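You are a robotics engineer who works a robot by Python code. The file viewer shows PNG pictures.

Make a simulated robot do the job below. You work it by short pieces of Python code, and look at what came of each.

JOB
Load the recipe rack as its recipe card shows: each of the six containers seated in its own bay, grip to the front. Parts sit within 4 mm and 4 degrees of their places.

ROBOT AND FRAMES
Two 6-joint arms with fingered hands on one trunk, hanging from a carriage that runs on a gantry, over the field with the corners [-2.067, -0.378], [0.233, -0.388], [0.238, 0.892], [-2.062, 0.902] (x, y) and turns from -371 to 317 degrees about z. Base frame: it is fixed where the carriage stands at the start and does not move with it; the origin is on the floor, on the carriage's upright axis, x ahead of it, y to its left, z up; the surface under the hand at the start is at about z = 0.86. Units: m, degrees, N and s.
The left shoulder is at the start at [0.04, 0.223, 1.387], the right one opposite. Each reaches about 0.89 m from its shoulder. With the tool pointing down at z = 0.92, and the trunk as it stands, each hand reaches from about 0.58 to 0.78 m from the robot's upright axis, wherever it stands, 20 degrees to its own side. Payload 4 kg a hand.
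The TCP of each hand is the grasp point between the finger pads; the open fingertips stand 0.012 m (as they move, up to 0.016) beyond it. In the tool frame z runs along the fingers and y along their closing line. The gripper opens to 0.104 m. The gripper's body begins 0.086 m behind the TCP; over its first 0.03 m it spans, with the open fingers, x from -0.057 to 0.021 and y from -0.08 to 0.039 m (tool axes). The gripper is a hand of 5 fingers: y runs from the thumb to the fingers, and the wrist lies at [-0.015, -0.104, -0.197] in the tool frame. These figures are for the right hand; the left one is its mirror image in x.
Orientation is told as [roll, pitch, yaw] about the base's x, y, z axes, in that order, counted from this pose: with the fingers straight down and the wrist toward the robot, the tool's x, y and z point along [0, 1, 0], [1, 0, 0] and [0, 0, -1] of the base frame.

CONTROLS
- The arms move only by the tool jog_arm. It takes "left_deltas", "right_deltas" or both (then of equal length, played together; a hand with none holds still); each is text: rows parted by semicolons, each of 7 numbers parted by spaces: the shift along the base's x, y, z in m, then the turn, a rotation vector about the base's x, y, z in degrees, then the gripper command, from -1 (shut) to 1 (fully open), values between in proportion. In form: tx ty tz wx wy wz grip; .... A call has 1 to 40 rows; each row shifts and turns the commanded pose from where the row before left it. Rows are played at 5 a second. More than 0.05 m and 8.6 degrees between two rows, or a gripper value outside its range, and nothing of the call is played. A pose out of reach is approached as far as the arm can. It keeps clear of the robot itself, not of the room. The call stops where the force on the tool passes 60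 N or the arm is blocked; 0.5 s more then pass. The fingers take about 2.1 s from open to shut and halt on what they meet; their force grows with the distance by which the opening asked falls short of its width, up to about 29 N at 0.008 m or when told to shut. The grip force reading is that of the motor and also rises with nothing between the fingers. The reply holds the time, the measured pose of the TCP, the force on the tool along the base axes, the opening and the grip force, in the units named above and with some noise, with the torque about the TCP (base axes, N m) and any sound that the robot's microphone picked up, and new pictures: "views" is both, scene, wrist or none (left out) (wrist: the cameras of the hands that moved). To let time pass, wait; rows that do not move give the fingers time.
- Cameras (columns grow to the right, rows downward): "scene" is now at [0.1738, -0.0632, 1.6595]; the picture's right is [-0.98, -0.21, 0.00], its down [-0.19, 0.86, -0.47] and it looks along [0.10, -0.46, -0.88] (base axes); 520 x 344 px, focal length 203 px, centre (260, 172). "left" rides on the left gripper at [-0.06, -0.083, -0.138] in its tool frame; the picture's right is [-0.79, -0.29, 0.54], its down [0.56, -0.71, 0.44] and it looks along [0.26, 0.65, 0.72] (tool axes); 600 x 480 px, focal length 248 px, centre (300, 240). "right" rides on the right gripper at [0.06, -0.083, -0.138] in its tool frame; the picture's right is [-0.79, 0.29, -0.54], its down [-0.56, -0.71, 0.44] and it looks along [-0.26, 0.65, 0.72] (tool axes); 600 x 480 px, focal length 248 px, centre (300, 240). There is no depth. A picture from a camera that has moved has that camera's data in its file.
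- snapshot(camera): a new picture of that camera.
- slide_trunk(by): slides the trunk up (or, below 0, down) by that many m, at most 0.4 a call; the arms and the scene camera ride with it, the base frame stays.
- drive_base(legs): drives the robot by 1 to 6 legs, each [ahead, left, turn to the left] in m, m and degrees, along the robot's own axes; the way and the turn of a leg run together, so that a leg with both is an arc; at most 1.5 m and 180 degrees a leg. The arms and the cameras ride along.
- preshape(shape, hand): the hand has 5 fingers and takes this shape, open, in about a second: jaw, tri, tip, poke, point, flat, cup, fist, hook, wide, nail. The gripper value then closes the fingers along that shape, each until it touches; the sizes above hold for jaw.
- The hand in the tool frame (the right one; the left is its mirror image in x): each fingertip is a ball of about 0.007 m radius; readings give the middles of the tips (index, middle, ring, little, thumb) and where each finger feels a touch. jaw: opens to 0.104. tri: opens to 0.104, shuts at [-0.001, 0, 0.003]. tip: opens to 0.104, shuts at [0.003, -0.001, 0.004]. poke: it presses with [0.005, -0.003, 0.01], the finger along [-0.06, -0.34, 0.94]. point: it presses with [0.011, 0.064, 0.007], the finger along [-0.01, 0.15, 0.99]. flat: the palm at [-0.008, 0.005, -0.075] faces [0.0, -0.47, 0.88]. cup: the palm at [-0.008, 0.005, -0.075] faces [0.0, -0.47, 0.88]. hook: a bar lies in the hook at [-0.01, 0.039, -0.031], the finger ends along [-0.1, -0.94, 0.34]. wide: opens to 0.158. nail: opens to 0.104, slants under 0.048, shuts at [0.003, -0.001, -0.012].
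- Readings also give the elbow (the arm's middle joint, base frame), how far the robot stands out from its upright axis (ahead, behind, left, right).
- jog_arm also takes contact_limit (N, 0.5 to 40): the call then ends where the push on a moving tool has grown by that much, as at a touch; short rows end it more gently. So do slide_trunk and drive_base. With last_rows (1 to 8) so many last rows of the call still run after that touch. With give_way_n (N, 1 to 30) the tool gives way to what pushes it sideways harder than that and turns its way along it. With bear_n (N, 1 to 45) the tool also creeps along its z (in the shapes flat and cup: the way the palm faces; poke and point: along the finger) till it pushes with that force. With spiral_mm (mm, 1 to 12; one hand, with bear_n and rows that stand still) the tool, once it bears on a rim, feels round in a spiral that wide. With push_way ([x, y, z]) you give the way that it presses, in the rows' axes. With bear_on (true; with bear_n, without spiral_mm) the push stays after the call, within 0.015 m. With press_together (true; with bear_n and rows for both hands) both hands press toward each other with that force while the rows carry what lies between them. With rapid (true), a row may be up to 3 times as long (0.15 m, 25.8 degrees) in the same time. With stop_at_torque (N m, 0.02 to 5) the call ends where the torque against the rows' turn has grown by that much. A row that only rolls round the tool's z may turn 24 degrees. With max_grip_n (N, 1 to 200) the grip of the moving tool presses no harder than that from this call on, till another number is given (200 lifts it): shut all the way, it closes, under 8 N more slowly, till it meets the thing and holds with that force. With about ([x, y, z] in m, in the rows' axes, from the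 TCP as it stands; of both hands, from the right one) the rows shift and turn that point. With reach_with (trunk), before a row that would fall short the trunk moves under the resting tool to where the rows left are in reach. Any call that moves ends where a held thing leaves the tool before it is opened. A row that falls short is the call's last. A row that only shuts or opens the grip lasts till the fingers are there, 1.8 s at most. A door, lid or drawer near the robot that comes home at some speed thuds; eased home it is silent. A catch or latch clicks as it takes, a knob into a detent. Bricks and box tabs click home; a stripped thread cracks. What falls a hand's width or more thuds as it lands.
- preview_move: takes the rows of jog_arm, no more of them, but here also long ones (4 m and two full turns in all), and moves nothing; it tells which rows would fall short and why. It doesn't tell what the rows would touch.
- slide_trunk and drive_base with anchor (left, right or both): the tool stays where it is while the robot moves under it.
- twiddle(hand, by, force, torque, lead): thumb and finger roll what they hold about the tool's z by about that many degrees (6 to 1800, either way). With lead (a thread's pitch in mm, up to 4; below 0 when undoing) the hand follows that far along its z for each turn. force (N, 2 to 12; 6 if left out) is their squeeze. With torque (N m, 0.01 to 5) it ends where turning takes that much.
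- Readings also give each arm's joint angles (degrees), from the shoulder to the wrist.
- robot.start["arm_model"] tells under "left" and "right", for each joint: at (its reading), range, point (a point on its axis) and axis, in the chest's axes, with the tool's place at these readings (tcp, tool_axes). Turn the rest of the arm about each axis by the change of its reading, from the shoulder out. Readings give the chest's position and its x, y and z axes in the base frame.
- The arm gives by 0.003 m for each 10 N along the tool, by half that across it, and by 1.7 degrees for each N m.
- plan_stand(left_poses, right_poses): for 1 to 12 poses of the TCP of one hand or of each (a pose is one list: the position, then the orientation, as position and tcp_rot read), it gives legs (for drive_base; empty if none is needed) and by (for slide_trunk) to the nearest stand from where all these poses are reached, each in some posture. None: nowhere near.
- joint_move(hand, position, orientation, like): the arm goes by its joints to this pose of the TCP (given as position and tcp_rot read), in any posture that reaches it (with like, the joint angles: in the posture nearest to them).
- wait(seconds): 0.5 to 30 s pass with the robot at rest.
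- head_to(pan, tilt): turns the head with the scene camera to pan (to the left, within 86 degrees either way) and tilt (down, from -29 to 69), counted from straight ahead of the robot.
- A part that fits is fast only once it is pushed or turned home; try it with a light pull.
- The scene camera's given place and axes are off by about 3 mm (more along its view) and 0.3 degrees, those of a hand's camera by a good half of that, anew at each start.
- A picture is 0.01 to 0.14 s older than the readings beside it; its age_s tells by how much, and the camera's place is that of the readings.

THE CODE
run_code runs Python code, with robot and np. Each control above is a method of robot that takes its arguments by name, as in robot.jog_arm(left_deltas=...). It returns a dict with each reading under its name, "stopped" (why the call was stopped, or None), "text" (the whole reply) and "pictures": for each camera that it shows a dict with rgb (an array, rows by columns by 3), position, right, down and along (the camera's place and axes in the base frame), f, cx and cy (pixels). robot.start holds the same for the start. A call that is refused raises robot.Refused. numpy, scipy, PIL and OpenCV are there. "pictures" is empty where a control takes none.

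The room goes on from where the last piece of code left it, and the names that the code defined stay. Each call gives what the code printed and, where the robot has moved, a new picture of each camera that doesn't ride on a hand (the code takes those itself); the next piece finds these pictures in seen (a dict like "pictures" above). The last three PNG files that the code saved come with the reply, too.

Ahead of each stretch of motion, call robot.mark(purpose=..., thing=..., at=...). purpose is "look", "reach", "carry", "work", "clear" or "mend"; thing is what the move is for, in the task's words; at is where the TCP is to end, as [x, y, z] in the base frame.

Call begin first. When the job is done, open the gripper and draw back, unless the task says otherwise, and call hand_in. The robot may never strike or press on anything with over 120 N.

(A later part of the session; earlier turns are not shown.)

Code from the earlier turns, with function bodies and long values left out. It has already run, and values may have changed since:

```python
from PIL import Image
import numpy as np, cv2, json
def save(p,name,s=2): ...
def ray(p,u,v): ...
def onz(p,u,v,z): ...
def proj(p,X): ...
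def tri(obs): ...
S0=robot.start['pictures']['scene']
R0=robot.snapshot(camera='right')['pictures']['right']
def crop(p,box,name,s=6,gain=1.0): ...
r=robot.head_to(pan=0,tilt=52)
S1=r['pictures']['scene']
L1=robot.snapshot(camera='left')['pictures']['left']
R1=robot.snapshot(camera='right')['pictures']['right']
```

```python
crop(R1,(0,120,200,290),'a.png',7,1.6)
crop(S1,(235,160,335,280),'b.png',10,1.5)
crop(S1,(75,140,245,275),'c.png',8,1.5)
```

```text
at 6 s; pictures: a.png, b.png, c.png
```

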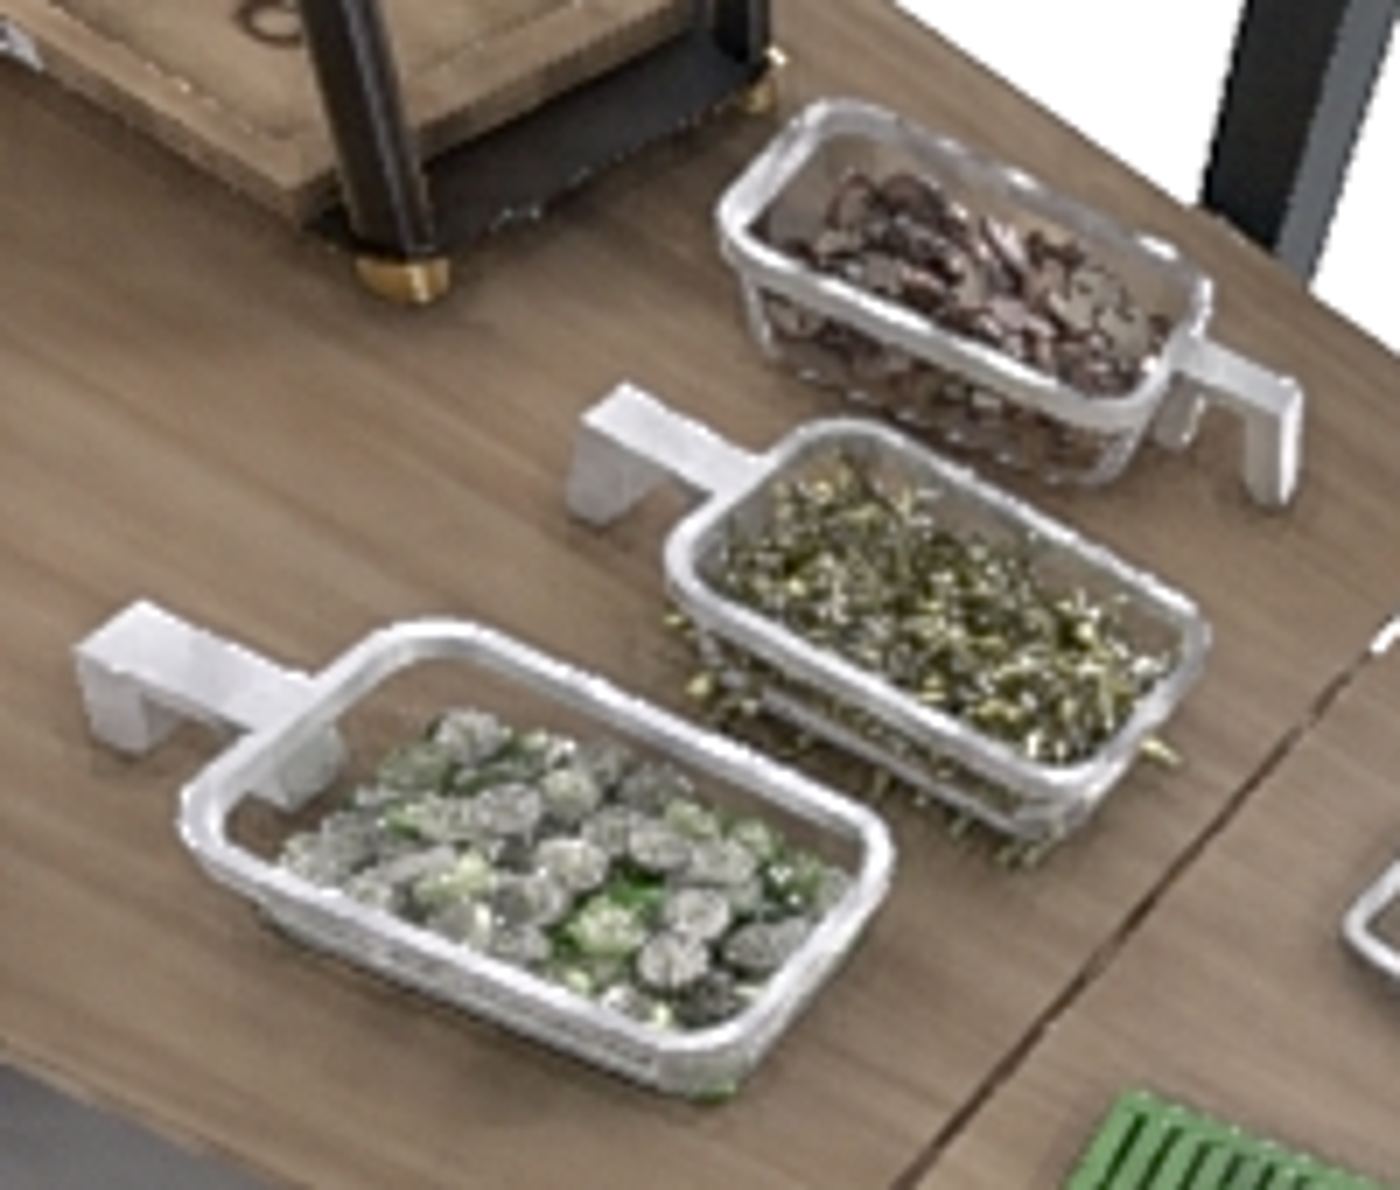

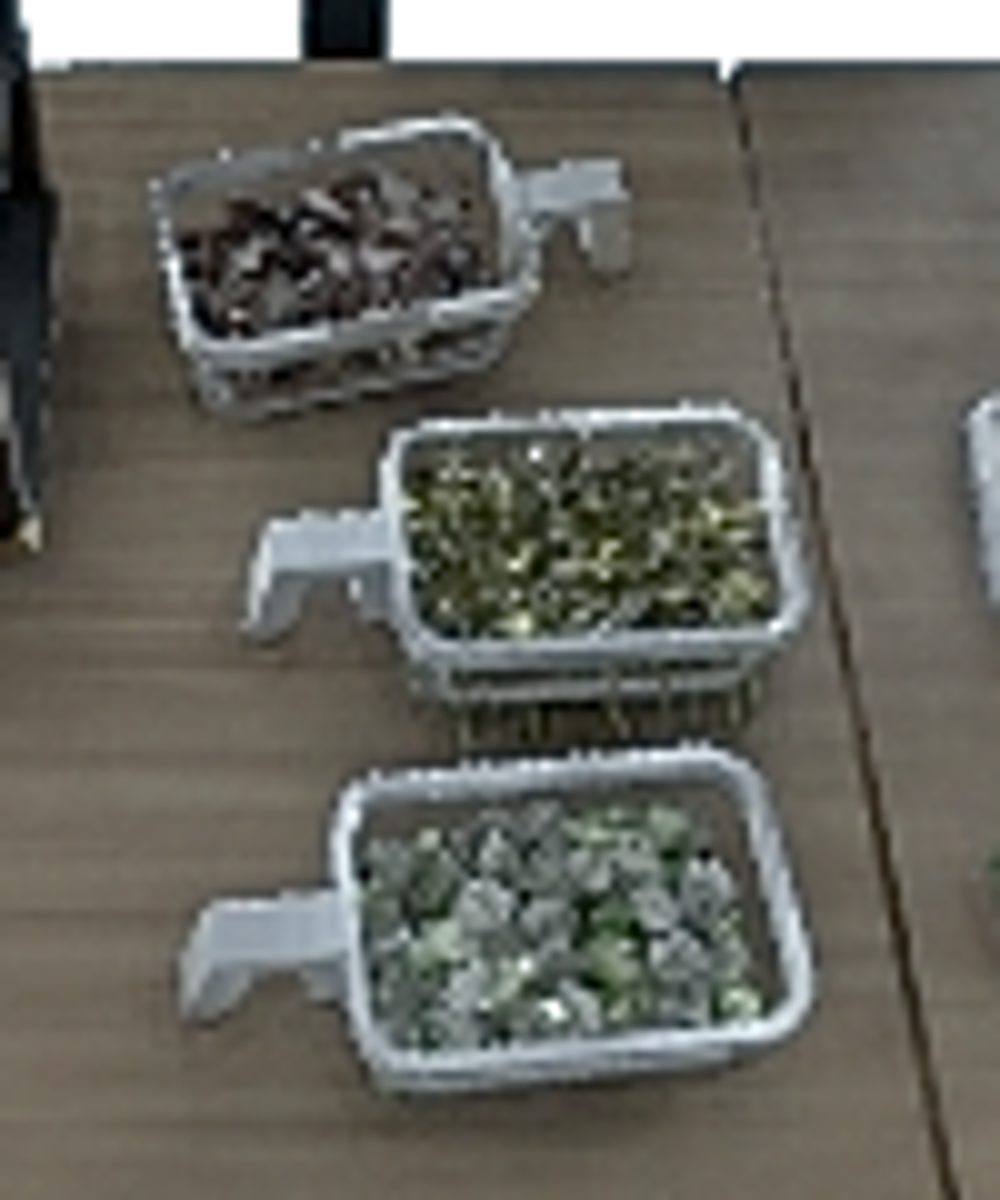

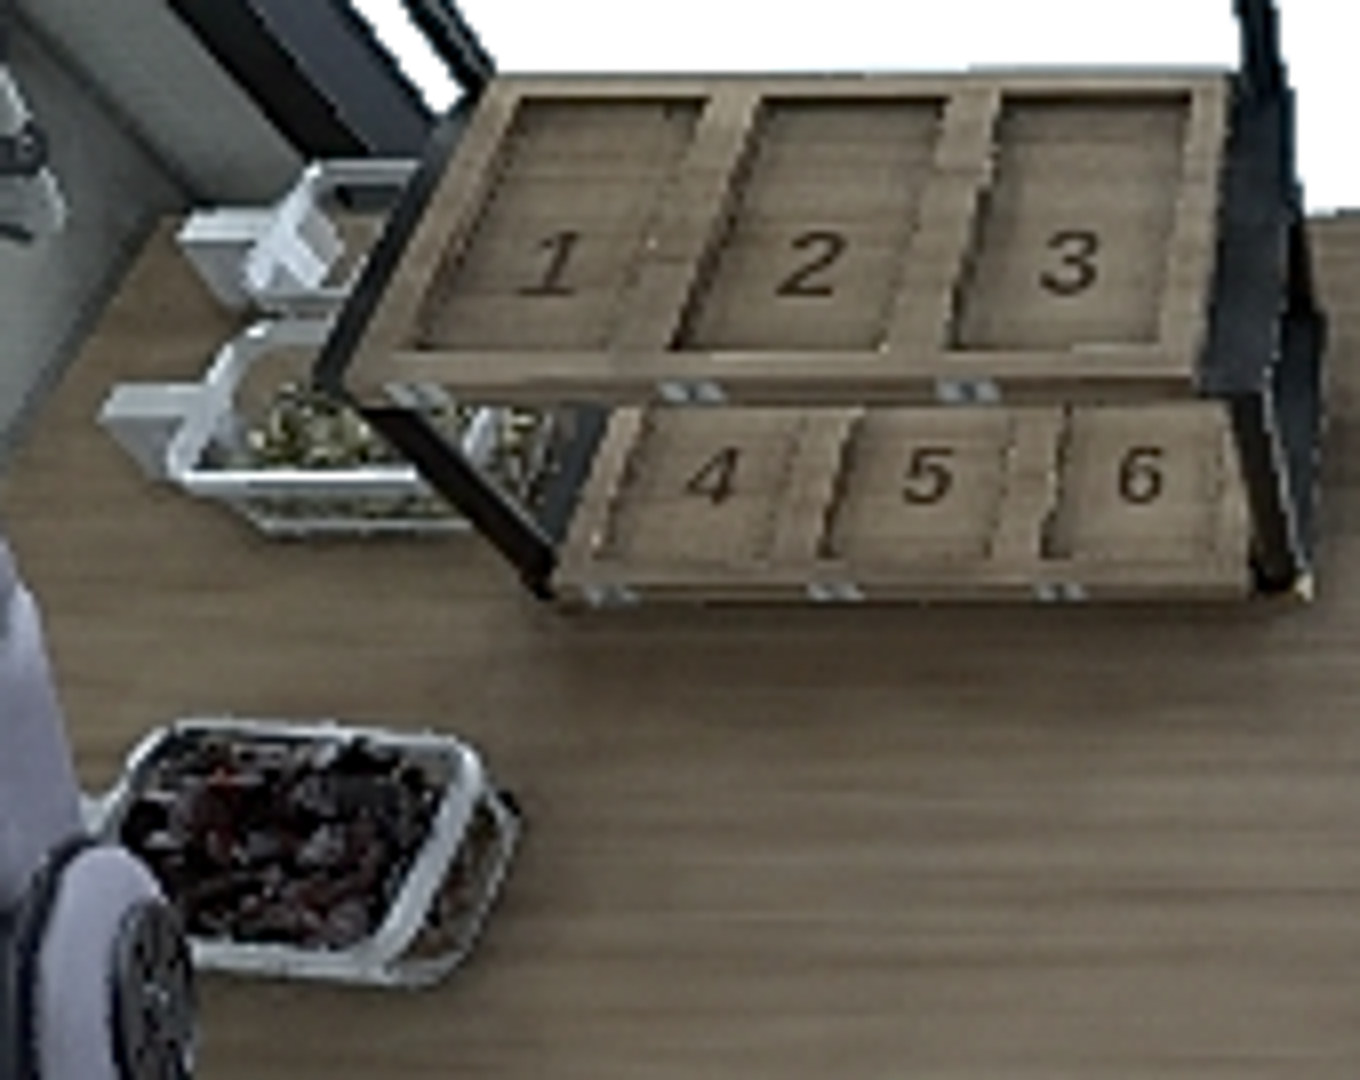

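```python
def A(x,y): return (R1,x/7,120+y/7)
def B(x,y): return (S1,235+x/10,160+y/10)
for n,a,b in [('on top far',(140,600),(213,900)),('on top near',(77,650),(198,958)),('on bot outer near',(88,735),(185,1015)),('on bot inner near',(135,755),(215,1020)),
 ('on root far',(322,678),(335,888)),('on root near',(255,722),(345,950)),
 ('sp top far',(625,382),(270,520)),('sp top near',(578,420),(258,562)),('sp bot out',(567,505),(243,635)),('sp bot in',(598,528),(272,640)),('sp root far',(768,460),(385,510)),('sp root near',(722,495),(392,555)),
 ('mu top far',(1300,380),(618,160)),('mu top near',(1282,418),(628,195)),('mu bot',(1280,508),(625,270)),('mu root',(1195,335),(520,172))]:
    print(n,tri([A(*a),B(*b)]))
def C(x,y): return (S1,75+x/8,140+y/8)
def D(x,y): return (L1,x/2,y/2)
def E(x,y): return (S0,130+x/7,95+y/7)
for n,c,d,e in [('b1 back left',(520,97),(641,503),(563,90)),('b1 back right',(708,97),(726,445),(722,115)),('b1 front left',(388,350),(715,660),(455,305)),('b1 front right',(610,350),(831,596),(640,335)),
 ('b2 back left',(755,97),(755,428),(768,125)),('b2 back right',(948,96),(853,357),(937,152)),('b2 front left',(668,350),(868,573),(700,347)),('b2 front right',(885,349),(1011,492),(872,380)),
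 ('b3 back left',(1000,95),(885,337),(985,160)),('b3 back right',(1190,93),(998,255),(1158,187)),('b3 front left',(945,348),(1057,469),(928,393)),('b3 front right',(1160,345),None,(1122,432)),
 ('b4 front left',(590,560),(791,692),(552,497)),('b4 fr',(775,560),(872,650),(697,527)),('b5 fl',(815,560),(902,635),(735,535)),('b5 fr',(990,560),(997,585),(882,567)),('b6 fl',(1040,560),(1030,567),(922,575)),('b6 fr',(1215,560),(1143,511),(1075,608))]:
    print(n,tri([C(*c),E(*e)]+([D(*d)] if d else [])))
```

```text
on top far (array([ 0.0312, -0.2628,  0.9338]), [0.0017, 0.0017])
on top near (array([ 0.0368, -0.2465,  0.9192]), [0.0024, 0.0024])
on bot outer near (array([ 0.0427, -0.2409,  0.8656]), [0.0024, 0.0024])
on bot inner near (array([ 0.0315, -0.2415,  0.8619]), [0.0009, 0.0009])
on root far (array([-0.0127, -0.27  ,  0.9254]), [0.0008, 0.0008])
on root near (array([-0.0151, -0.2466,  0.9318]), [0.0009, 0.0009])
sp top far (array([ 0.0081, -0.4135,  0.9312]), [0.0004, 0.0004])
sp top near (array([ 0.0132, -0.3995,  0.9181]), [0.0022, 0.0022])
sp bot out (array([ 0.0194, -0.395 ,  0.8606]), [0.0012, 0.0012])
sp bot in (array([ 0.0071, -0.3938,  0.8585]), [0.0008, 0.0008])
sp root far (array([-0.0388, -0.421 ,  0.9237]), [0.0005, 0.0005])
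sp root near (array([-0.0402, -0.3984,  0.9266]), [0.0017, 0.0017])
mu top far (array([-0.1521, -0.5866,  0.9397]), [0.0004, 0.0004])
mu top near (array([-0.1559, -0.5716,  0.9309]), [0.0012, 0.0012])
mu bot (array([-0.1655, -0.5778,  0.8622]), [0.0004, 0.0004])
mu root (array([-0.1075, -0.5805,  0.9357]), [0.002, 0.002])
b1 back left (array([ 0.4703, -0.5742,  1.1125]), [0.0034, 0.0025, 0.0032])
b1 back right (array([ 0.3843, -0.5772,  1.1089]), [0.0034, 0.0033, 0.0037])
b1 front left (array([ 0.47  , -0.4255,  1.1195]), [0.0032, 0.0037, 0.0013])
b1 front right (array([ 0.3838, -0.4301,  1.1113]), [0.0035, 0.0024, 0.0037])
b2 back left (array([ 0.3579, -0.5709,  1.1143]), [0.0034, 0.0024, 0.0039])
b2 back right (array([ 0.2692, -0.5759,  1.1098]), [0.0028, 0.0026, 0.0028])
b2 front left (array([ 0.3572, -0.4305,  1.1107]), [0.0014, 0.0018, 0.0031])
b2 front right (array([ 0.2693, -0.4305,  1.1097]), [0.0034, 0.0031, 0.0022])
b3 back left (array([ 0.244 , -0.5743,  1.111 ]), [0.0031, 0.0025, 0.0035])
b3 back right (array([ 0.1546, -0.5777,  1.1088]), [0.0026, 0.0027, 0.0024])
b3 front left (array([ 0.2435, -0.4299,  1.1091]), [0.0033, 0.0019, 0.0028])
b3 front right (array([ 0.1531, -0.4373,  1.0994]), [0.0021, 0.0021])
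b4 front left (array([ 0.4677, -0.4279,  0.932 ]), [0.0022, 0.0026, 0.001])
b4 fr (array([ 0.3841, -0.4345,  0.9139]), [0.0041, 0.0025, 0.0042])
b5 fl (array([ 0.357 , -0.4294,  0.9255]), [0.0025, 0.0023, 0.0017])
b5 fr (array([ 0.2696, -0.4313,  0.9184]), [0.0023, 0.0015, 0.0018])
b6 fl (array([ 0.2434, -0.4297,  0.9224]), [0.0025, 0.0032, 0.001])
b6 fr (array([ 0.1539, -0.4292,  0.9194]), [0.0024, 0.0021, 0.0012])
at 6 s; pictures: none, as the robot has not moved
```

```python
from scipy.spatial.transform import Rotation as Rot, Slerp
from scipy.optimize import least_squares
AM=robot.start['arm_model']
RD=np.array([[0,1,0],[1,0,0],[0,0,-1.]]).T
def rpy2R(r): return Rot.from_euler('xyz',r,degrees=True).as_matrix()@RD
def R2rpy(R): return Rot.from_matrix(R@RD.T).as_euler('xyz',degrees=True)
def Rz(a): return Rot.from_euler('z',a,degrees=True).as_matrix()
def rod(ax,a):
    K=np.array([[0,-ax[2],ax[1]],[ax[2],0,-ax[0]],[-ax[1],ax[0],0]]); return np.eye(3)+np.sin(a)*K+(1-np.cos(a))*K@K
def fk(h,q):
    m=AM[h]; R=np.eye(3); t=np.zeros(3); pts=[]
    for i in range(7):
        p=np.array(m['point'][i]); pts.append(R@p+t)
        if i==2: continue
        ax=np.array(m['axis'][i]); ax=ax/np.linalg.norm(ax)
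        Ri=rod(ax,np.radians(q[i]-m['at'][i]))
        t=t+R@(p-Ri@p); R=R@Ri
    return R@np.array(m['tcp'])+t, R@np.array(m['tool_axes']).T, np.array(pts)
IDX=[0,1,3,4,5,6]
def ik(h,P,R,stand,q0):
    C=Rz(stand[2]); c=np.array([stand[0],stand[1],stand[3]])
    Pl=C.T@(np.array(P)-c); Rl=C.T@R
    rg=np.array(AM[h]['range'])[IDX]
    def f(x):
        q=np.zeros(7); q[IDX]=x; p,r,_=fk(h,q)
        return np.r_[p-Pl,0.2*Rot.from_matrix(r@Rl.T).as_rotvec()]
    s=least_squares(f,np.clip(np.array(q0,float)[IDX],rg[:,0]+.1,rg[:,1]-.1),bounds=(rg[:,0],rg[:,1]),x_scale=50,max_nfev=60)
    q=np.zeros(7); q[IDX]=s.x
    return q,np.linalg.norm(s.fun),(fk(h,q)[2]@C.T+c)
def ik_all(h,P,R,stand,n=14):
    rs=np.random.RandomState(0); rg=np.array(AM[h]['range']); out=[]
    for k in range(n):
        q,e,pts=ik(h,P,R,stand,rs.uniform(rg[:,0],rg[:,1]))
        if e<1e-3 and not any(np.abs(q-o[0]).max()<3 for o in out): out.append((q,pts))
    return out
def graspR(h,gdir,phi):
    # gdir: heading (deg) in which the grip points; phi: pitch of the fingers below horizontal
    fwd=-np.array([np.cos(np.radians(gdir)),np.sin(np.radians(gdir)),0]); up=np.array([0,0,1.])
    z=fwd*np.cos(np.radians(phi))-up*np.sin(np.radians(phi))
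    left=np.cross(up,fwd); y=left if h=='left' else -left
    return np.stack([np.cross(y,z),y,z],1)
st=[0.0237,0.1958,-90.7,1.3868]
for stand in [st,[0.12,0.08,-90,1.3868],[0.2,0.08,-90,1.3868]]:
  print('stand',stand)
  for n,h,P,g,phi in [('onion','left',[0.03,-0.255,0.92],3,50),('sprout','left',[0.005,-0.41,0.92],0,50),('b5','left',[0.313,-0.385,0.97],90,50),('b4','left',[0.427,-0.385,0.97],90,50),('mush','right',[-0.155,-0.58,0.92],192,50),('b6','right',[0.199,-0.385,0.97],90,50)]:
    s=ik_all(h,P,graspR(h,g,phi),stand,8)
    print(n,[(np.round(q).tolist(),np.round(p[3],2).tolist()) for q,p in s])
```

```text
stand [0.0237, 0.1958, -90.7, 1.3868]
onion []
sprout [([21.0, -19.0, 0.0, 74.0, 16.0, -54.0, 10.0], [0.13, 0.01, 1.09])]
b5 [([11.0, -11.0, 0.0, 86.0, -54.0, -65.0, 113.0], [0.18, 0.06, 1.06])]
b4 [([11.0, 5.0, 0.0, 87.0, -37.0, -65.0, 111.0], [0.28, 0.06, 1.06])]
mush []
b6 []
stand [0.12, 0.08, -90, 1.3868]
onion []
sprout []
b5 []
b4 [([-7.0, -14.0, 0.0, 107.0, -53.0, -63.0, 106.0], [0.26, 0.05, 1.05])]
mush []
b6 []
stand [0.2, 0.08, -90, 1.3868]
onion []
sprout []
b5 []
b4 []
mush []
b6 []
at 6 s; pictures: none, as the robot has not moved
```

```python
AX={h:[np.array(a)/max(np.linalg.norm(a),1e-9) for a in AM[h]['axis']] for h in AM}
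PT={h:np.array(AM[h]['point']) for h in AM}
RG={h:np.array(AM[h]['range']) for h in AM}
def fkj(h,q):
    m=AM[h]; R=np.eye(3); t=np.zeros(3); pts=[]; axs=[]
    for i in range(7):
        p=PT[h][i]; pts.append(R@p+t)
        if i==2: continue
        axs.append(R@AX[h][i]); Ri=rod(AX[h][i],np.radians(q[i]-m['at'][i]))
        t=t+R@(p-Ri@p); R=R@Ri
    P=R@np.array(m['tcp'])+t; pts=np.array(pts); axs=np.array(axs)
    J=np.r_[np.cross(axs,P-pts[IDX]).T,0.25*axs.T]
    return P,R@np.array(m['tool_axes']).T,pts,J
def ikf(h,P,R,stand,q0,it=40):
    C=Rz(stand[2]); c=np.array([stand[0],stand[1],stand[3]])
    Pl=C.T@(np.array(P)-c); Rl=C.T@R; q=np.array(q0,float)
    for k in range(it):
        p,r,pts,J=fkj(h,q)
        e=np.r_[Pl-p,0.25*cv2.Rodrigues(Rl@r.T)[0].ravel()]
        if np.linalg.norm(e)<1e-4: break
        dq=np.degrees(J.T@np.linalg.solve(J@J.T+1e-4*np.eye(6),e)); m=np.abs(dq).max()
        if m>25: dq*=25/m
        q[IDX]+=dq
    mg=np.minimum(q-RG[h][:,0],RG[h][:,1]-q)[IDX]
    return q,np.linalg.norm(e),pts@C.T+c,mg
QL=[21,0,0,80,0,-60,30]; QR=[21,0,0,80,0,-60,30]
def rep(stand,poses,seed=None):
    for n,h,P,g,phi in poses:
        q,e,pts,mg=ikf(h,P,graspR(h,g,phi),stand,QL if seed is None else seed)
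        print(' ',n,np.round(q),'err %.4f'%e,'margin %.0f'%mg.min(),'elbow',np.round(pts[3],2))
low=[('onion','left',[0.03,-0.255,0.92],3,50),('sprout','left',[0.005,-0.41,0.92],0,50),('pre5','left',[0.313,-0.22,1.0],90,50),('b5','left',[0.313,-0.385,0.97],90,50),('pre4','left',[0.427,-0.22,1.0],90,50),('b4','left',[0.427,-0.385,0.97],90,50),('mush','right',[-0.155,-0.58,0.92],192,50),('b6','right',[0.199,-0.385,0.97],90,50)]
for stand in [[-0.1,0.15,-90,1.387],[-0.1,0.1,-90,1.387],[-0.1,0.1,-90,1.45],[0.0,0.15,-110,1.387],[-0.1,0.1,-50,1.387],[0.1,0.15,-55,1.387]]:
    print(stand); rep(stand,low)
```

```text
[-0.1, 0.15, -90, 1.387]
  onion [-15.  -3.   0. 120.  31. -64.  11.] err 0.0000 margin 20 elbow [0.1  0.17 1.05]
  sprout [ 12.  -5.   0.  91.  30. -63.   9.] err 0.0000 margin 18 elbow [0.09 0.01 1.06]
  pre5 [-25.  12.   0. 126. -33. -72. 114.] err 0.0001 margin 18 elbow [0.2  0.22 1.07]
  b5 [  4.   6.   0.  96. -35. -67. 110.] err 0.0000 margin 29 elbow [0.16 0.06 1.05]
  pre4 [-40.  55.   0. 120. -14. -67. 152.] err 0.0000 margin 20 elbow [0.4  0.21 1.22]
  b4 [  4.  24.   0.  90. -19. -62. 114.] err 0.0001 margin 47 elbow [0.27 0.06 1.08]
  mush [ 47.  -5.   0.  39.  39. -53.  -7.] err 0.0300 margin 18 elbow [-0.3  -0.2   1.24]
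  b6 [ 61. -52.   0. -24. -72. -92. 193.] err 0.1749 margin -29 elbow [-0.06 -0.06  1.25]
[-0.1, 0.1, -90, 1.387]
  onion [-24.  -4.   0. 126.  31. -62.  10.] err 0.0001 margin 18 elbow [0.1  0.17 1.06]
  sprout [  3.  -6.   0. 101.  29. -65.   9.] err 0.0000 margin 17 elbow [0.09 0.01 1.05]
  pre5 [-36.  15.   0. 132. -34. -70. 121.] err 0.0000 margin 12 elbow [0.21 0.23 1.1 ]
  b5 [ -5.   8.   0. 105. -34. -68. 111.] err 0.0000 margin 31 elbow [0.17 0.06 1.04]
  pre4 [-57.  67.   0. 124. -21. -67. 174.] err 0.0230 margin -2 elbow [0.47 0.07 1.35]
  b4 [ -7.  29.   0. 100. -17. -64. 119.] err 0.0000 margin 44 elbow [0.29 0.07 1.08]
  mush [ 45.  -5.   0.  39.  43. -54. -12.] err 0.0000 margin 18 elbow [-0.29 -0.2   1.17]
  b6 [  47.  -53.    0.  -13.  -84. -112.  186.] err 0.2165 margin -30 elbow [-0.05 -0.07  1.21]
[-0.1, 0.1, -90, 1.45]
  onion [-23.  -2.   0. 115.  36. -53.   3.] err 0.0000 margin 21 elbow [0.11 0.17 1.12]
  sprout [  4.  -4.   0.  90.  34. -56.   3.] err 0.0000 margin 19 elbow [0.1  0.01 1.11]
  pre5 [-35.  12.   0. 120. -40. -59. 127.] err 0.0000 margin 24 elbow [0.2  0.23 1.16]
  b5 [ -6.   7.   0.  94. -39. -58. 119.] err 0.0000 margin 30 elbow [0.16 0.06 1.11]
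  pre4 [-44.  44.   0. 113. -26. -57. 154.] err 0.0000 margin 18 elbow [0.36 0.21 1.25]
  b4 [ -6.  24.   0.  88. -24. -53. 123.] err 0.0000 margin 47 elbow [0.26 0.06 1.13]
  mush [ 39.  -5.   0.  41.  42. -49. -13.] err 0.0204 margin 18 elbow [-0.3  -0.23  1.26]
  b6 [  46.  -49.    0.  -19.  -85. -109.  193.] err 0.2385 margin -26 elbow [-0.07 -0.07  1.26]
[0.0, 0.15, -110, 1.387]
  onion [-27.  -8.   0. 126.  15. -51.  25.] err 0.0001 margin 15 elbow [0.19 0.17 1.07]
  sprout [ -1.   2.   0. 104.  21. -54.  30.] err 0.0000 margin 25 elbow [0.2  0.01 1.04]
  pre5 [-41.   5.   0. 134. -47. -78. 132.] err 0.0000 margin 10 elbow [0.29 0.22 1.11]
  b5 [-13.  15.   0. 111. -36. -82. 130.] err 0.0000 margin 33 elbow [0.3  0.05 1.06]
  pre4 [-71.  60.   0. 132. -25. -85. 187.] err 0.0132 margin -15 elbow [ 0.54 -0.01  1.34]
  b4 [-28.  43.   0. 110. -15. -77. 150.] err 0.0000 margin 22 elbow [0.45 0.04 1.15]
  mush [ 71. -15.   0.  -7.  45. -37. -26.] err 0.1072 margin -9 elbow [-0.24 -0.12  1.24]
  b6 [  25.  -55.    0.    5. -113.  -95.  168.] err 0.1792 margin -32 elbow [-0.01 -0.06  1.27]
[-0.1, 0.1, -50, 1.387]
  onion [ -5. -41.   0.  98.  11. -85. -30.] err 0.0000 margin -18 elbow [-0.07  0.06  1.13]
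  sprout [ 23. -39.   0.  57.  14. -65. -19.] err 0.0001 margin -16 elbow [ 0.02 -0.03  1.15]
  pre5 [ -5. -38.   0. 110. -36. -48.  51.] err 0.0000 margin -15 elbow [-0.06  0.07  1.11]
  b5 [ 17. -33.   0.  68. -57. -41.  88.] err 0.0000 margin -10 elbow [0.03 0.01 1.12]
  pre4 [  8. -15.   0. 102. -21. -57.  62.] err 0.0001 margin 8 elbow [0.08 0.1  1.06]
  b4 [ 29. -20.   0.  59. -41. -41.  85.] err 0.0000 margin 3 elbow [ 0.13 -0.    1.12]
  mush [-10.  47.   0.  91.  65. -30.  31.] err 0.0000 margin 53 elbow [-0.45 -0.23  1.15]
  b6 [  40.  -33.    0.   27.  -70. -102.  176.] err 0.0000 margin -10 elbow [ 0.03 -0.11  1.18]
[0.1, 0.15, -55, 1.387]
  onion [-20. -65.   0.  83.  -9. -57. -41.] err 0.0000 margin -42 elbow [0.04 0.08 1.24]
  sprout [ 42. -48.   0.  11.   9. -26.  -3.] err 0.0004 margin -25 elbow [ 0.19 -0.05  1.24]
  pre5 [-51. -94.   0.  99. -84.  14.  56.] err 0.0081 margin -71 elbow [0.03 0.04 1.35]
  b5 [  7. -48.   0.  58. -97. -41. 120.] err 0.0000 margin -25 elbow [0.13 0.05 1.16]
  pre4 [-13. -52.   0. 104. -55. -34.  60.] err 0.0000 margin -29 elbow [0.07 0.1  1.17]
  b4 [ 17. -37.   0.  61. -74. -42. 105.] err 0.0000 margin -14 elbow [0.2  0.04 1.13]
  mush [  8.  56.   0.  51. 110. -50. -21.] err 0.0000 margin 49 elbow [-0.26 -0.22  1.2 ]
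  b6 [ 12. -27.   0.  76. -78. -90. 145.] err 0.0000 margin -4 elbow [0.12 0.   1.09]
at 6 s; pictures: none, as the robot has not moved
```

```python
def avg(cam,n=6):
    ps=[robot.snapshot(camera=cam)['pictures'][cam] for i in range(n)]
    p=dict(ps[0]); p['rgb']=np.mean([q['rgb'] for q in ps],0).round().astype(np.uint8)
    for k in ['position','right','down','along']: p[k]=np.mean([q[k] for q in ps],0)
    p['cam']=cam
    p['sd']=np.std([q['position'] for q in ps],0)
    return p
L1=avg('left');R1=avg('right');S1=avg('scene')
S0['cam']='scene';R0['cam']='right'
for p in (L1,R1,S1): print(p['position'],p['sd'],p['along'])
from PIL import ImageDraw
def view(p,box,name,s=6,gain=1.5,lines=(),pts=(),grid=True,gam=0.8):
    a=p['rgb'].astype(float); a=(255*np.clip(a/255*gain,0,1)**gam).astype(np.uint8)
    im=Image.fromarray(a).crop(box); im=im.resize((im.width*s,im.height*s),Image.BICUBIC); d=ImageDraw.Draw(im)
    for L in lines:
        col=(255,0,0)
        if isinstance(L,tuple): L,col=L
        L=np.array(L); 
        if ((L-p['position'])@p['along']).min()<0.01: continue
        uv=(proj(p,L)-box[:2])*s; d.line([tuple(x) for x in uv],fill=col,width=1)
    for X in pts:
        x,y=((proj(p,X)-box[:2])*s)[0]; d.ellipse([x-2,y-2,x+2,y+2],outline=(0,255,255))
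    im.save(name)
view(L1,(290,100,600,380),'a.png',5,2.0)
view(R1,(0,0,130,175),'b.png',8,2.0)
view(R0,(90,255,310,480),'c.png',6,1.6)
```

```text
[ 0.3803 -0.3185  1.4453] [0. 0. 0.] [ 0.2492 -0.6497 -0.7182]
[-0.3447 -0.0341  1.611 ] [0. 0. 0.] [-0.2665 -0.6421 -0.7187]
[ 0.0208 -0.0402  1.6713] [0. 0. 0.] [-0.0077 -0.6152 -0.7883]
at 6 s; pictures: a.png, b.png, c.png
```

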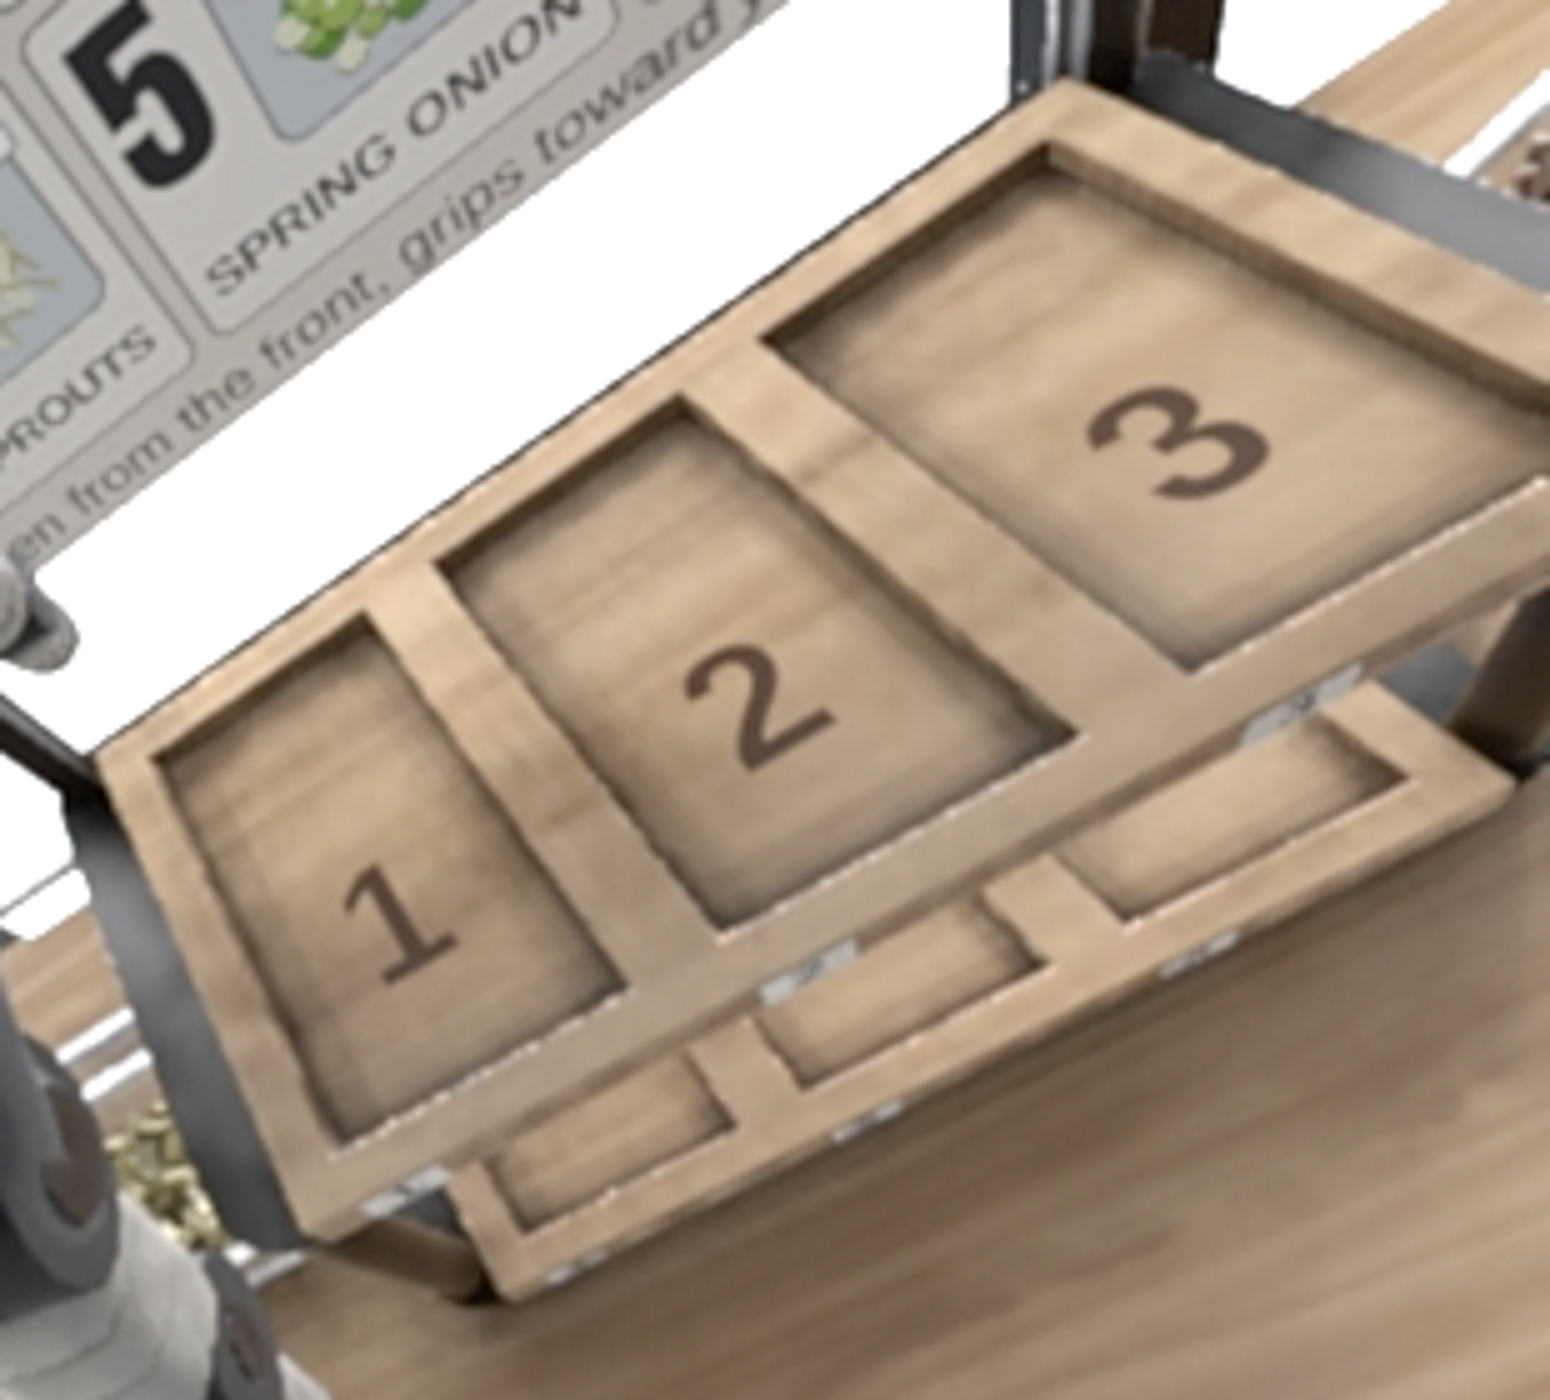

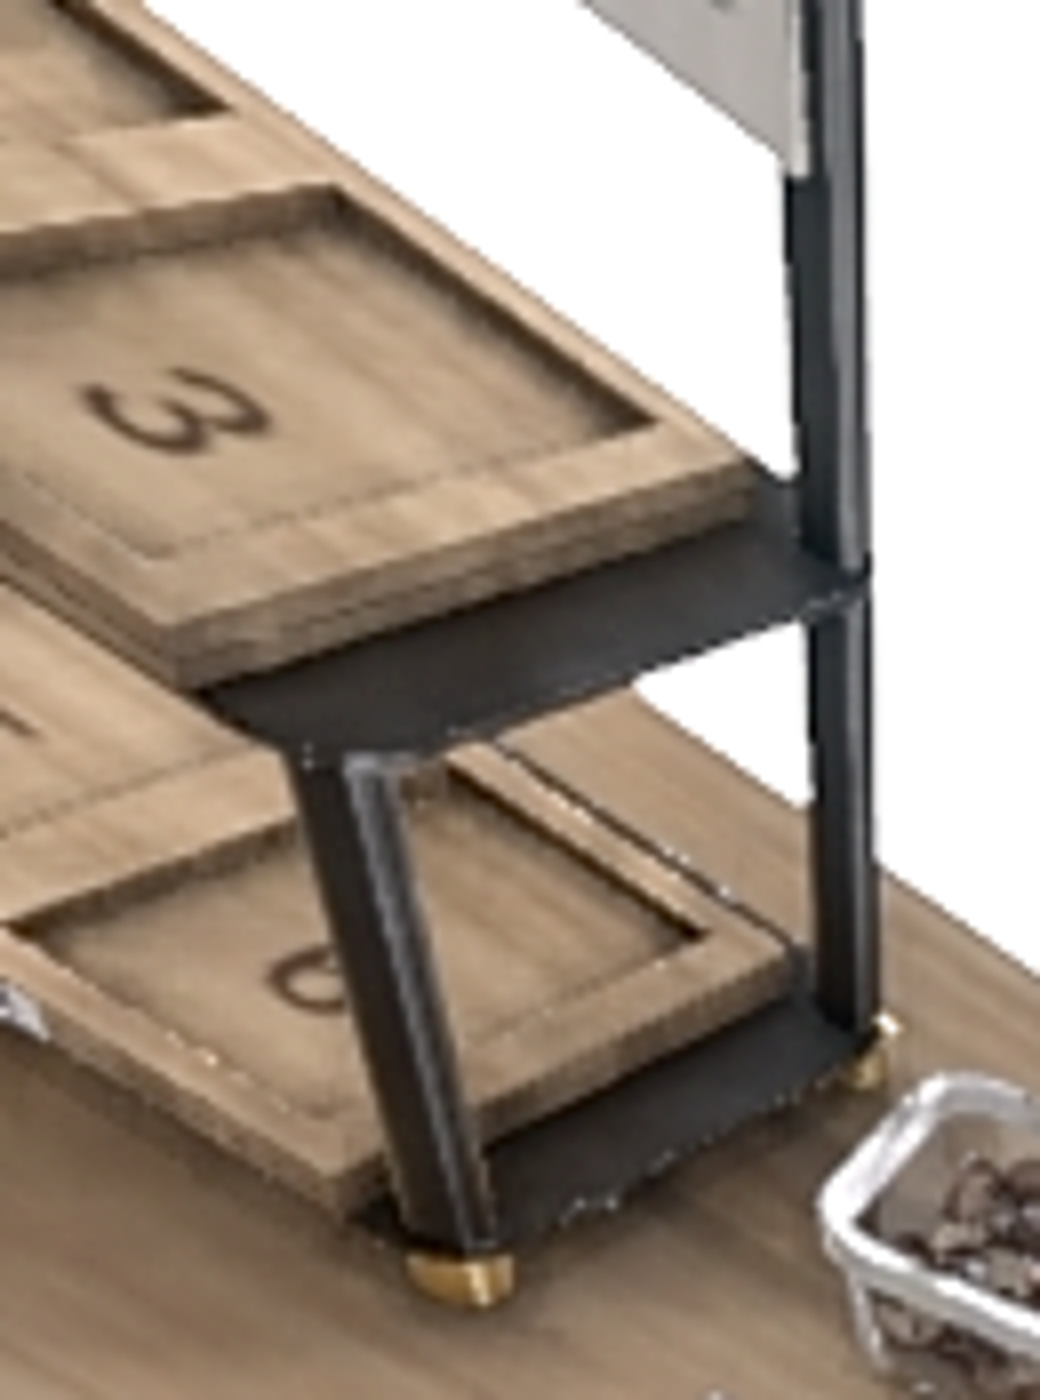

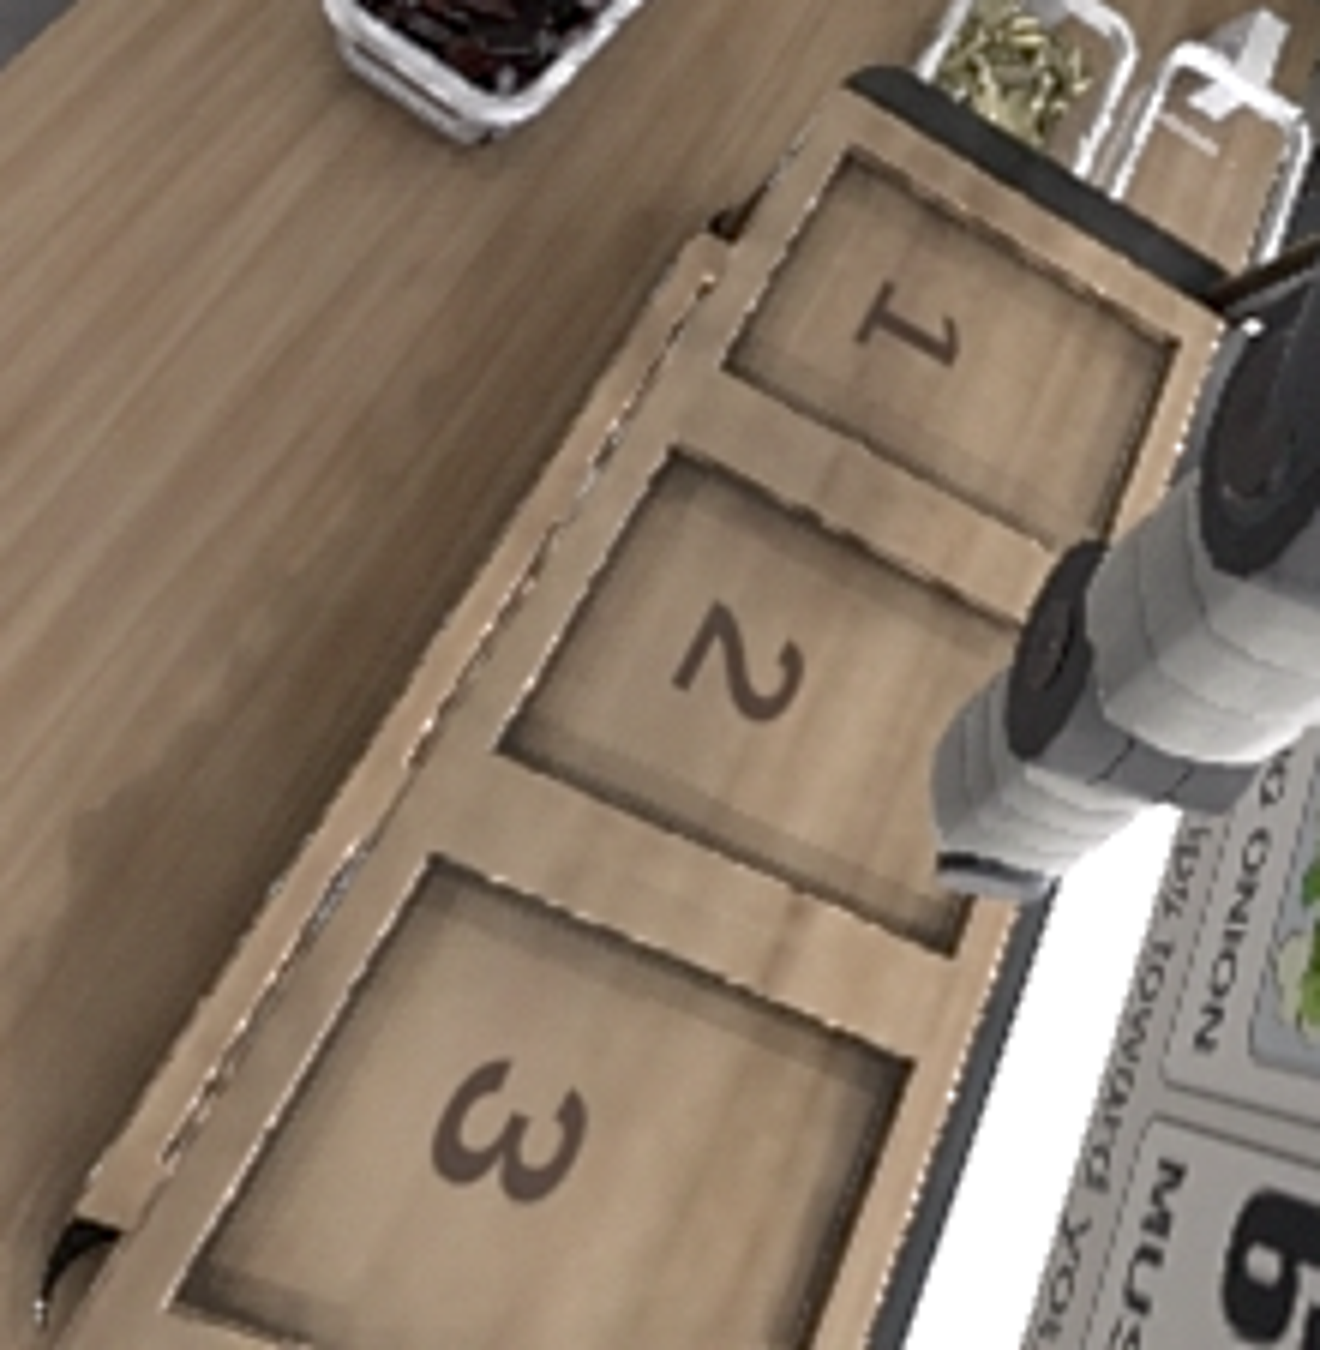

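```python
PICS={'S0':S0,'S1':S1,'R0':R0,'R1':R1,'L1':L1}
ROBS=[]  # (pic, bay, corner(sx,sy), u, v)  sx=+1: +x side (left), sy=+1: front
def addr(pic,off,s,items):
    for b,c,x,y in items:
        ROBS.append((pic,b,{'fl':(1,1),'fr':(-1,1),'bl':(1,-1),'br':(-1,-1)}[c],off[0]+x/s,off[1]+y/s))
addr('L1',(290,100),5,[(1,'bl',150,757),(1,'br',364,609),(1,'fr',630,988),(1,'fl',335,1152),(2,'bl',433,565),(2,'br',681,392),(2,'fr',1082,735),(2,'fl',722,936),(3,'bl',757,340),(3,'br',1046,142),(3,'fl',1192,675),
  (4,'fl',522,1236),(4,'fr',739,1127),(5,'fl',803,1093),(5,'fr',1050,965),(6,'fl',1127,924),(6,'fr',1413,777)])
addr('R1',(0,0),8,[(2,'br',235,109),(3,'bl',335,182),(3,'br',662,421),(3,'fr',150,560),(6,'br',708,937),(6,'fl',3,926),(6,'fr',310,1120)])
addr('R0',(90,255),6,[(1,'fl',850,143),(1,'bl',1181,340),(1,'fr',720,367),(2,'fl',673,444),(2,'fr',494,751),(2,'br',953,959),(3,'fl',432,851),(3,'bl',917,1061),(3,'fr',168,1307)])
addr('S1',(75,140),8,[(1,'bl',520,96),(1,'br',708,96),(2,'bl',755,96),(2,'br',948,95),(3,'bl',1000,94),(3,'br',1192,93),(2,'fl',668,351),(3,'fl',945,349),(5,'fl',815,560),(6,'fl',1040,560)])
addr('S0',(130,95),7,[(1,'bl',563,90),(1,'br',722,115),(2,'bl',768,125),(2,'br',937,152),(3,'bl',985,160),(3,'br',1160,187),(2,'fl',698,348),(3,'fl',928,394),(5,'fl',735,535)])
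def corr(p,m,e=None):
    q=dict(p); Cm=np.stack([p['right'],p['down'],p['along']],1)
    pos=p['position']+Cm@m[:3]; Cm=Cm@Rot.from_rotvec(m[3:]).as_matrix()
    if e is not None: pos=pos+e[:3]; Cm=Rot.from_rotvec(e[3:]).as_matrix()@Cm
    q['position']=pos; q['right'],q['down'],q['along']=Cm.T; return q
def baypt(rk,b,sx=0,sy=0,dz=0):
    cx,cy,yaw,pitch,w,l,zu,zl=rk[:8]
    v=np.array([(1-(b-1)%3)*pitch+sx*w/2,sy*l/2,0]); return np.array([cx,cy,(zu if b<=3 else zl)+dz])+Rz(yaw)@v
CAMS=['scene','left','right']
def ba(verbose=True):
    names=list(PICS)
    def un(x): return x[:8],{c:x[8+6*i:14+6*i] for i,c in enumerate(CAMS)},{n:x[26+6*i:32+6*i] for i,n in enumerate(names)}
    def f(x):
        rk,M,Ee=un(x); cp={n:corr(PICS[n],M[PICS[n]['cam']],Ee[n]) for n in names}; r=[]
        for pic,b,c,u,v in ROBS: r+=list((proj(cp[pic],baypt(rk,b,*c))[0]-[u,v])/(0.6 if pic[0]=='S' else 0.4))
        for c in CAMS:
            k=1 if c=='scene' else 0.55
            r+=list(M[c]/k/np.array([.002,.002,.003,.004,.004,.004]))
        for n in names: r+=list(Ee[n]/np.array([.0006]*3+[.0012]*3))
        return np.array(r)
    x0=np.r_[0.313,-0.502,0,0.114,0.088,0.144,1.11,0.92,np.zeros(18+6*len(names))]
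    s=least_squares(f,x0,x_scale='jac'); rk,M,Ee=un(s.x)
    sd=np.sqrt(np.diag(np.linalg.inv(s.jac.T@s.jac)))
    if verbose:
        print('rack',rk,'\nsd',sd[:8]); print(M); print('rms',np.sqrt(np.mean(s.fun[:2*len(ROBS)]**2)),np.abs(s.fun).max()); print(Ee)
    return rk,M,Ee
RK,MM,EE=ba()
def cc(p): return corr(p,MM[p['cam']])
R1c,L1c,S1c,S0c,R0c=[corr(PICS[n],MM[PICS[n]['cam']],EE[n]) for n in ['R1','L1','S1','S0','R0']]
print('foot',onz(R1c,460/8,1290/8,0.862),onz(R1c,865/8,1075/8,0.862))
print('board corner',onz(R1c,165/8,632/8,RK[6]),onz(R1c,755/8,462/8,RK[6]),onz(L1c,290+1515/5,100+782/5,RK[7]))
print('plate',[onz(R1c,x/8,y/8,RK[6]-0.02) for x,y in [(190,690),(300,755),(420,757),(870,585)]])
print('post top',onz(R1c,345/8,760/8,RK[6]-0.025), 'board bottom',onz(R1c,185/8,690/8,RK[6]-0.02))
```

```text
rack [ 0.3151 -0.5066 -0.1485  0.1166  0.0908  0.15    1.1013  0.9106] 
sd [0.001  0.0015 0.1023 0.0004 0.0004 0.0006 0.002  0.0026]
{'scene': array([ 0.0004,  0.0014, -0.0023, -0.0038,  0.001 ,  0.0011]), 'left': array([-0.0012, -0.0003,  0.0007, -0.0003, -0.0028,  0.0007]), 'right': array([-0.001 ,  0.0007, -0.001 , -0.0012, -0.0027, -0.0005])}
rms 0.6308718021627093 1.9371513977819177
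{'S0': array([-0.0001,  0.    ,  0.    ,  0.    ,  0.0002, -0.0003]), 'S1': array([ 0.0001,  0.0001, -0.    ,  0.0003, -0.0001,  0.0002]), 'R0': array([-0.0003,  0.0001, -0.    ,  0.0003,  0.0006, -0.0001]), 'R1': array([ 0.0001,  0.    , -0.0001,  0.0001, -0.0001,  0.0003]), 'L1': array([ 0.0002, -0.0002,  0.0002, -0.0003, -0.0007,  0.0003])}
foot [ 0.1181 -0.4317  0.862 ] [ 0.1139 -0.6034  0.862 ]
board corner [ 0.1354 -0.4156  1.1013] [ 0.1338 -0.5917  1.1013] [ 0.1359 -0.4173  0.9106]
plate [array([ 0.1383, -0.4197,  1.0813]), array([ 0.114 , -0.4216,  1.0813]), array([ 0.1032, -0.4427,  1.0813]), array([ 0.1051, -0.5992,  1.0813])]
post top [ 0.1133 -0.4319  1.0763] board bottom [ 0.1387 -0.4189  1.0813]
at 6 s; pictures: none, as the robot has not moved
```

```python
print('seam front',tri([(R1c,208/2,636/2),(S1c,995/3,866/3)]))
print('seam back',tri([(R1c,440/2,368/2),(S1c,924/3,499/3)]))
print('corner',tri([(R1c,632/2,833/2),(S1c,1541/3,861/3)]))
print('corner0',tri([(S0c,293/3,640/3),(R0c,388/2,346/2)]))
CM=dict(L=0.156,W=0.102,r=0.016,H=0.07,rt=0.008,rw=0.007,hl=0.048,hw=0.022,ht=0.01,pt=0.013,sl=0.008,pb=0.008,bl=0.135,bw=0.08)
def rrect(L,W,r,z,n=5):
    P=[]
    for cx,cy,a0 in [(1,1,0),(-1,1,90),(-1,-1,180),(1,-1,270)]:
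        for a in np.radians(np.linspace(a0,a0+90,n)): P.append([cx*(L/2-r)+r*np.cos(a),cy*(W/2-r)+r*np.sin(a),z])
    return np.array(P+[P[0]])
def cmodel(m):
    # local: x toward the grip, z up from the bottom
    Ls=[rrect(m['L'],m['W'],m['r'],m['H']),rrect(m['L']-2*m['rw'],m['W']-2*m['rw'],m['r']-m['rw'],m['H']),rrect(m['bl'],m['bw'],0.01,0)]
    a=m['L']/2;e=a+m['hl'];H=m.get('Hh',m['H'])
    prof=[(a,H),(e,H),(e+m['sl'],m['pb']),(e+m['sl']-m['pt'],m['pb']),(e-m['pt']+m['sl']*m['ht']/(H-m['pb']),H-m['ht']),(a,H-m['ht'])]
    for s in (1,-1): Ls.append(np.array([[x,s*m['hw']/2,z] for x,z in prof]))
    for x,z in prof[1:4]: Ls.append(np.array([[x,m['hw']/2,z],[x,-m['hw']/2,z]]))
    return Ls
def place(Ls,pose):
    R=Rz(pose[3]) if len(pose)==4 else Rot.from_euler('ZYX',pose[3:6],degrees=True).as_matrix()
    return [L@R.T+np.array(pose[:3]) for L in Ls]
def Ac(x,y,z=0.93): return onz(R1c,x/7,120+y/7,z)
print('onion',Ac(140,600),Ac(77,650),Ac(322,678),Ac(255,722),'rim',Ac(440,620),Ac(182,800),Ac(890,850),Ac(680,1050))
print('sprout',Ac(625,382),Ac(578,420),Ac(768,460),Ac(722,495),'rim',Ac(850,420),Ac(668,550),Ac(1207,630),Ac(1060,785))
print('mush',Ac(1300,380),Ac(1282,418),Ac(1195,335),'rim',Ac(830,100),Ac(718,210),Ac(1207,285),Ac(1120,410))
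CP={'onion':[-0.093,-0.254,0.86,-4],'sprout':[-0.117,-0.411,0.86,-1],'mush':[-0.03,-0.563,0.86,192]}
def allc(): return sum([place(cmodel(CM),CP[k]) for k in CP],[])
view(R1c,(0,120,200,290),'a.png',7,1.6,allc())
view(S1c,(235,160,335,280),'b.png',10,1.5,allc())
```

```text
seam front (array([-0.2327, -0.1455,  0.8587]), [0.0001, 0.0001])
seam back (array([-0.2359, -0.6964,  0.8654]), [0.0009, 0.0009])
corner (array([-0.881 , -0.1441,  0.8545]), [0.0018, 0.0018])
corner0 (array([ 0.866 , -0.1552,  0.8611]), [0.0025, 0.0025])
onion [ 0.0349 -0.2584  0.93  ] [ 0.0323 -0.2368  0.93  ] [-0.0132 -0.2638  0.93  ] [-0.0125 -0.2424  0.93  ] rim [-0.0193 -0.2985  0.93  ] [-0.0187 -0.2127  0.93  ] [-0.1673 -0.305   0.93  ] [-0.1657 -0.2139  0.93  ]
sprout [ 0.0104 -0.4096  0.93  ] [ 0.0085 -0.3867  0.93  ] [-0.04   -0.4128  0.93  ] [-0.0402 -0.3905  0.93  ] rim [-0.046  -0.4464  0.93  ] [-0.0441 -0.361   0.93  ] [-0.1928 -0.4514  0.93  ] [-0.1932 -0.3591  0.93  ]
mush [-0.1474 -0.5903  0.93  ] [-0.1538 -0.566   0.93  ] [-0.1039 -0.5778  0.93  ] rim [ 0.0583 -0.5732  0.93  ] [ 0.0443 -0.4958  0.93  ] [-0.0912 -0.606   0.93  ] [-0.1071 -0.5209  0.93  ]
at 6 s; pictures: a.png, b.png
```

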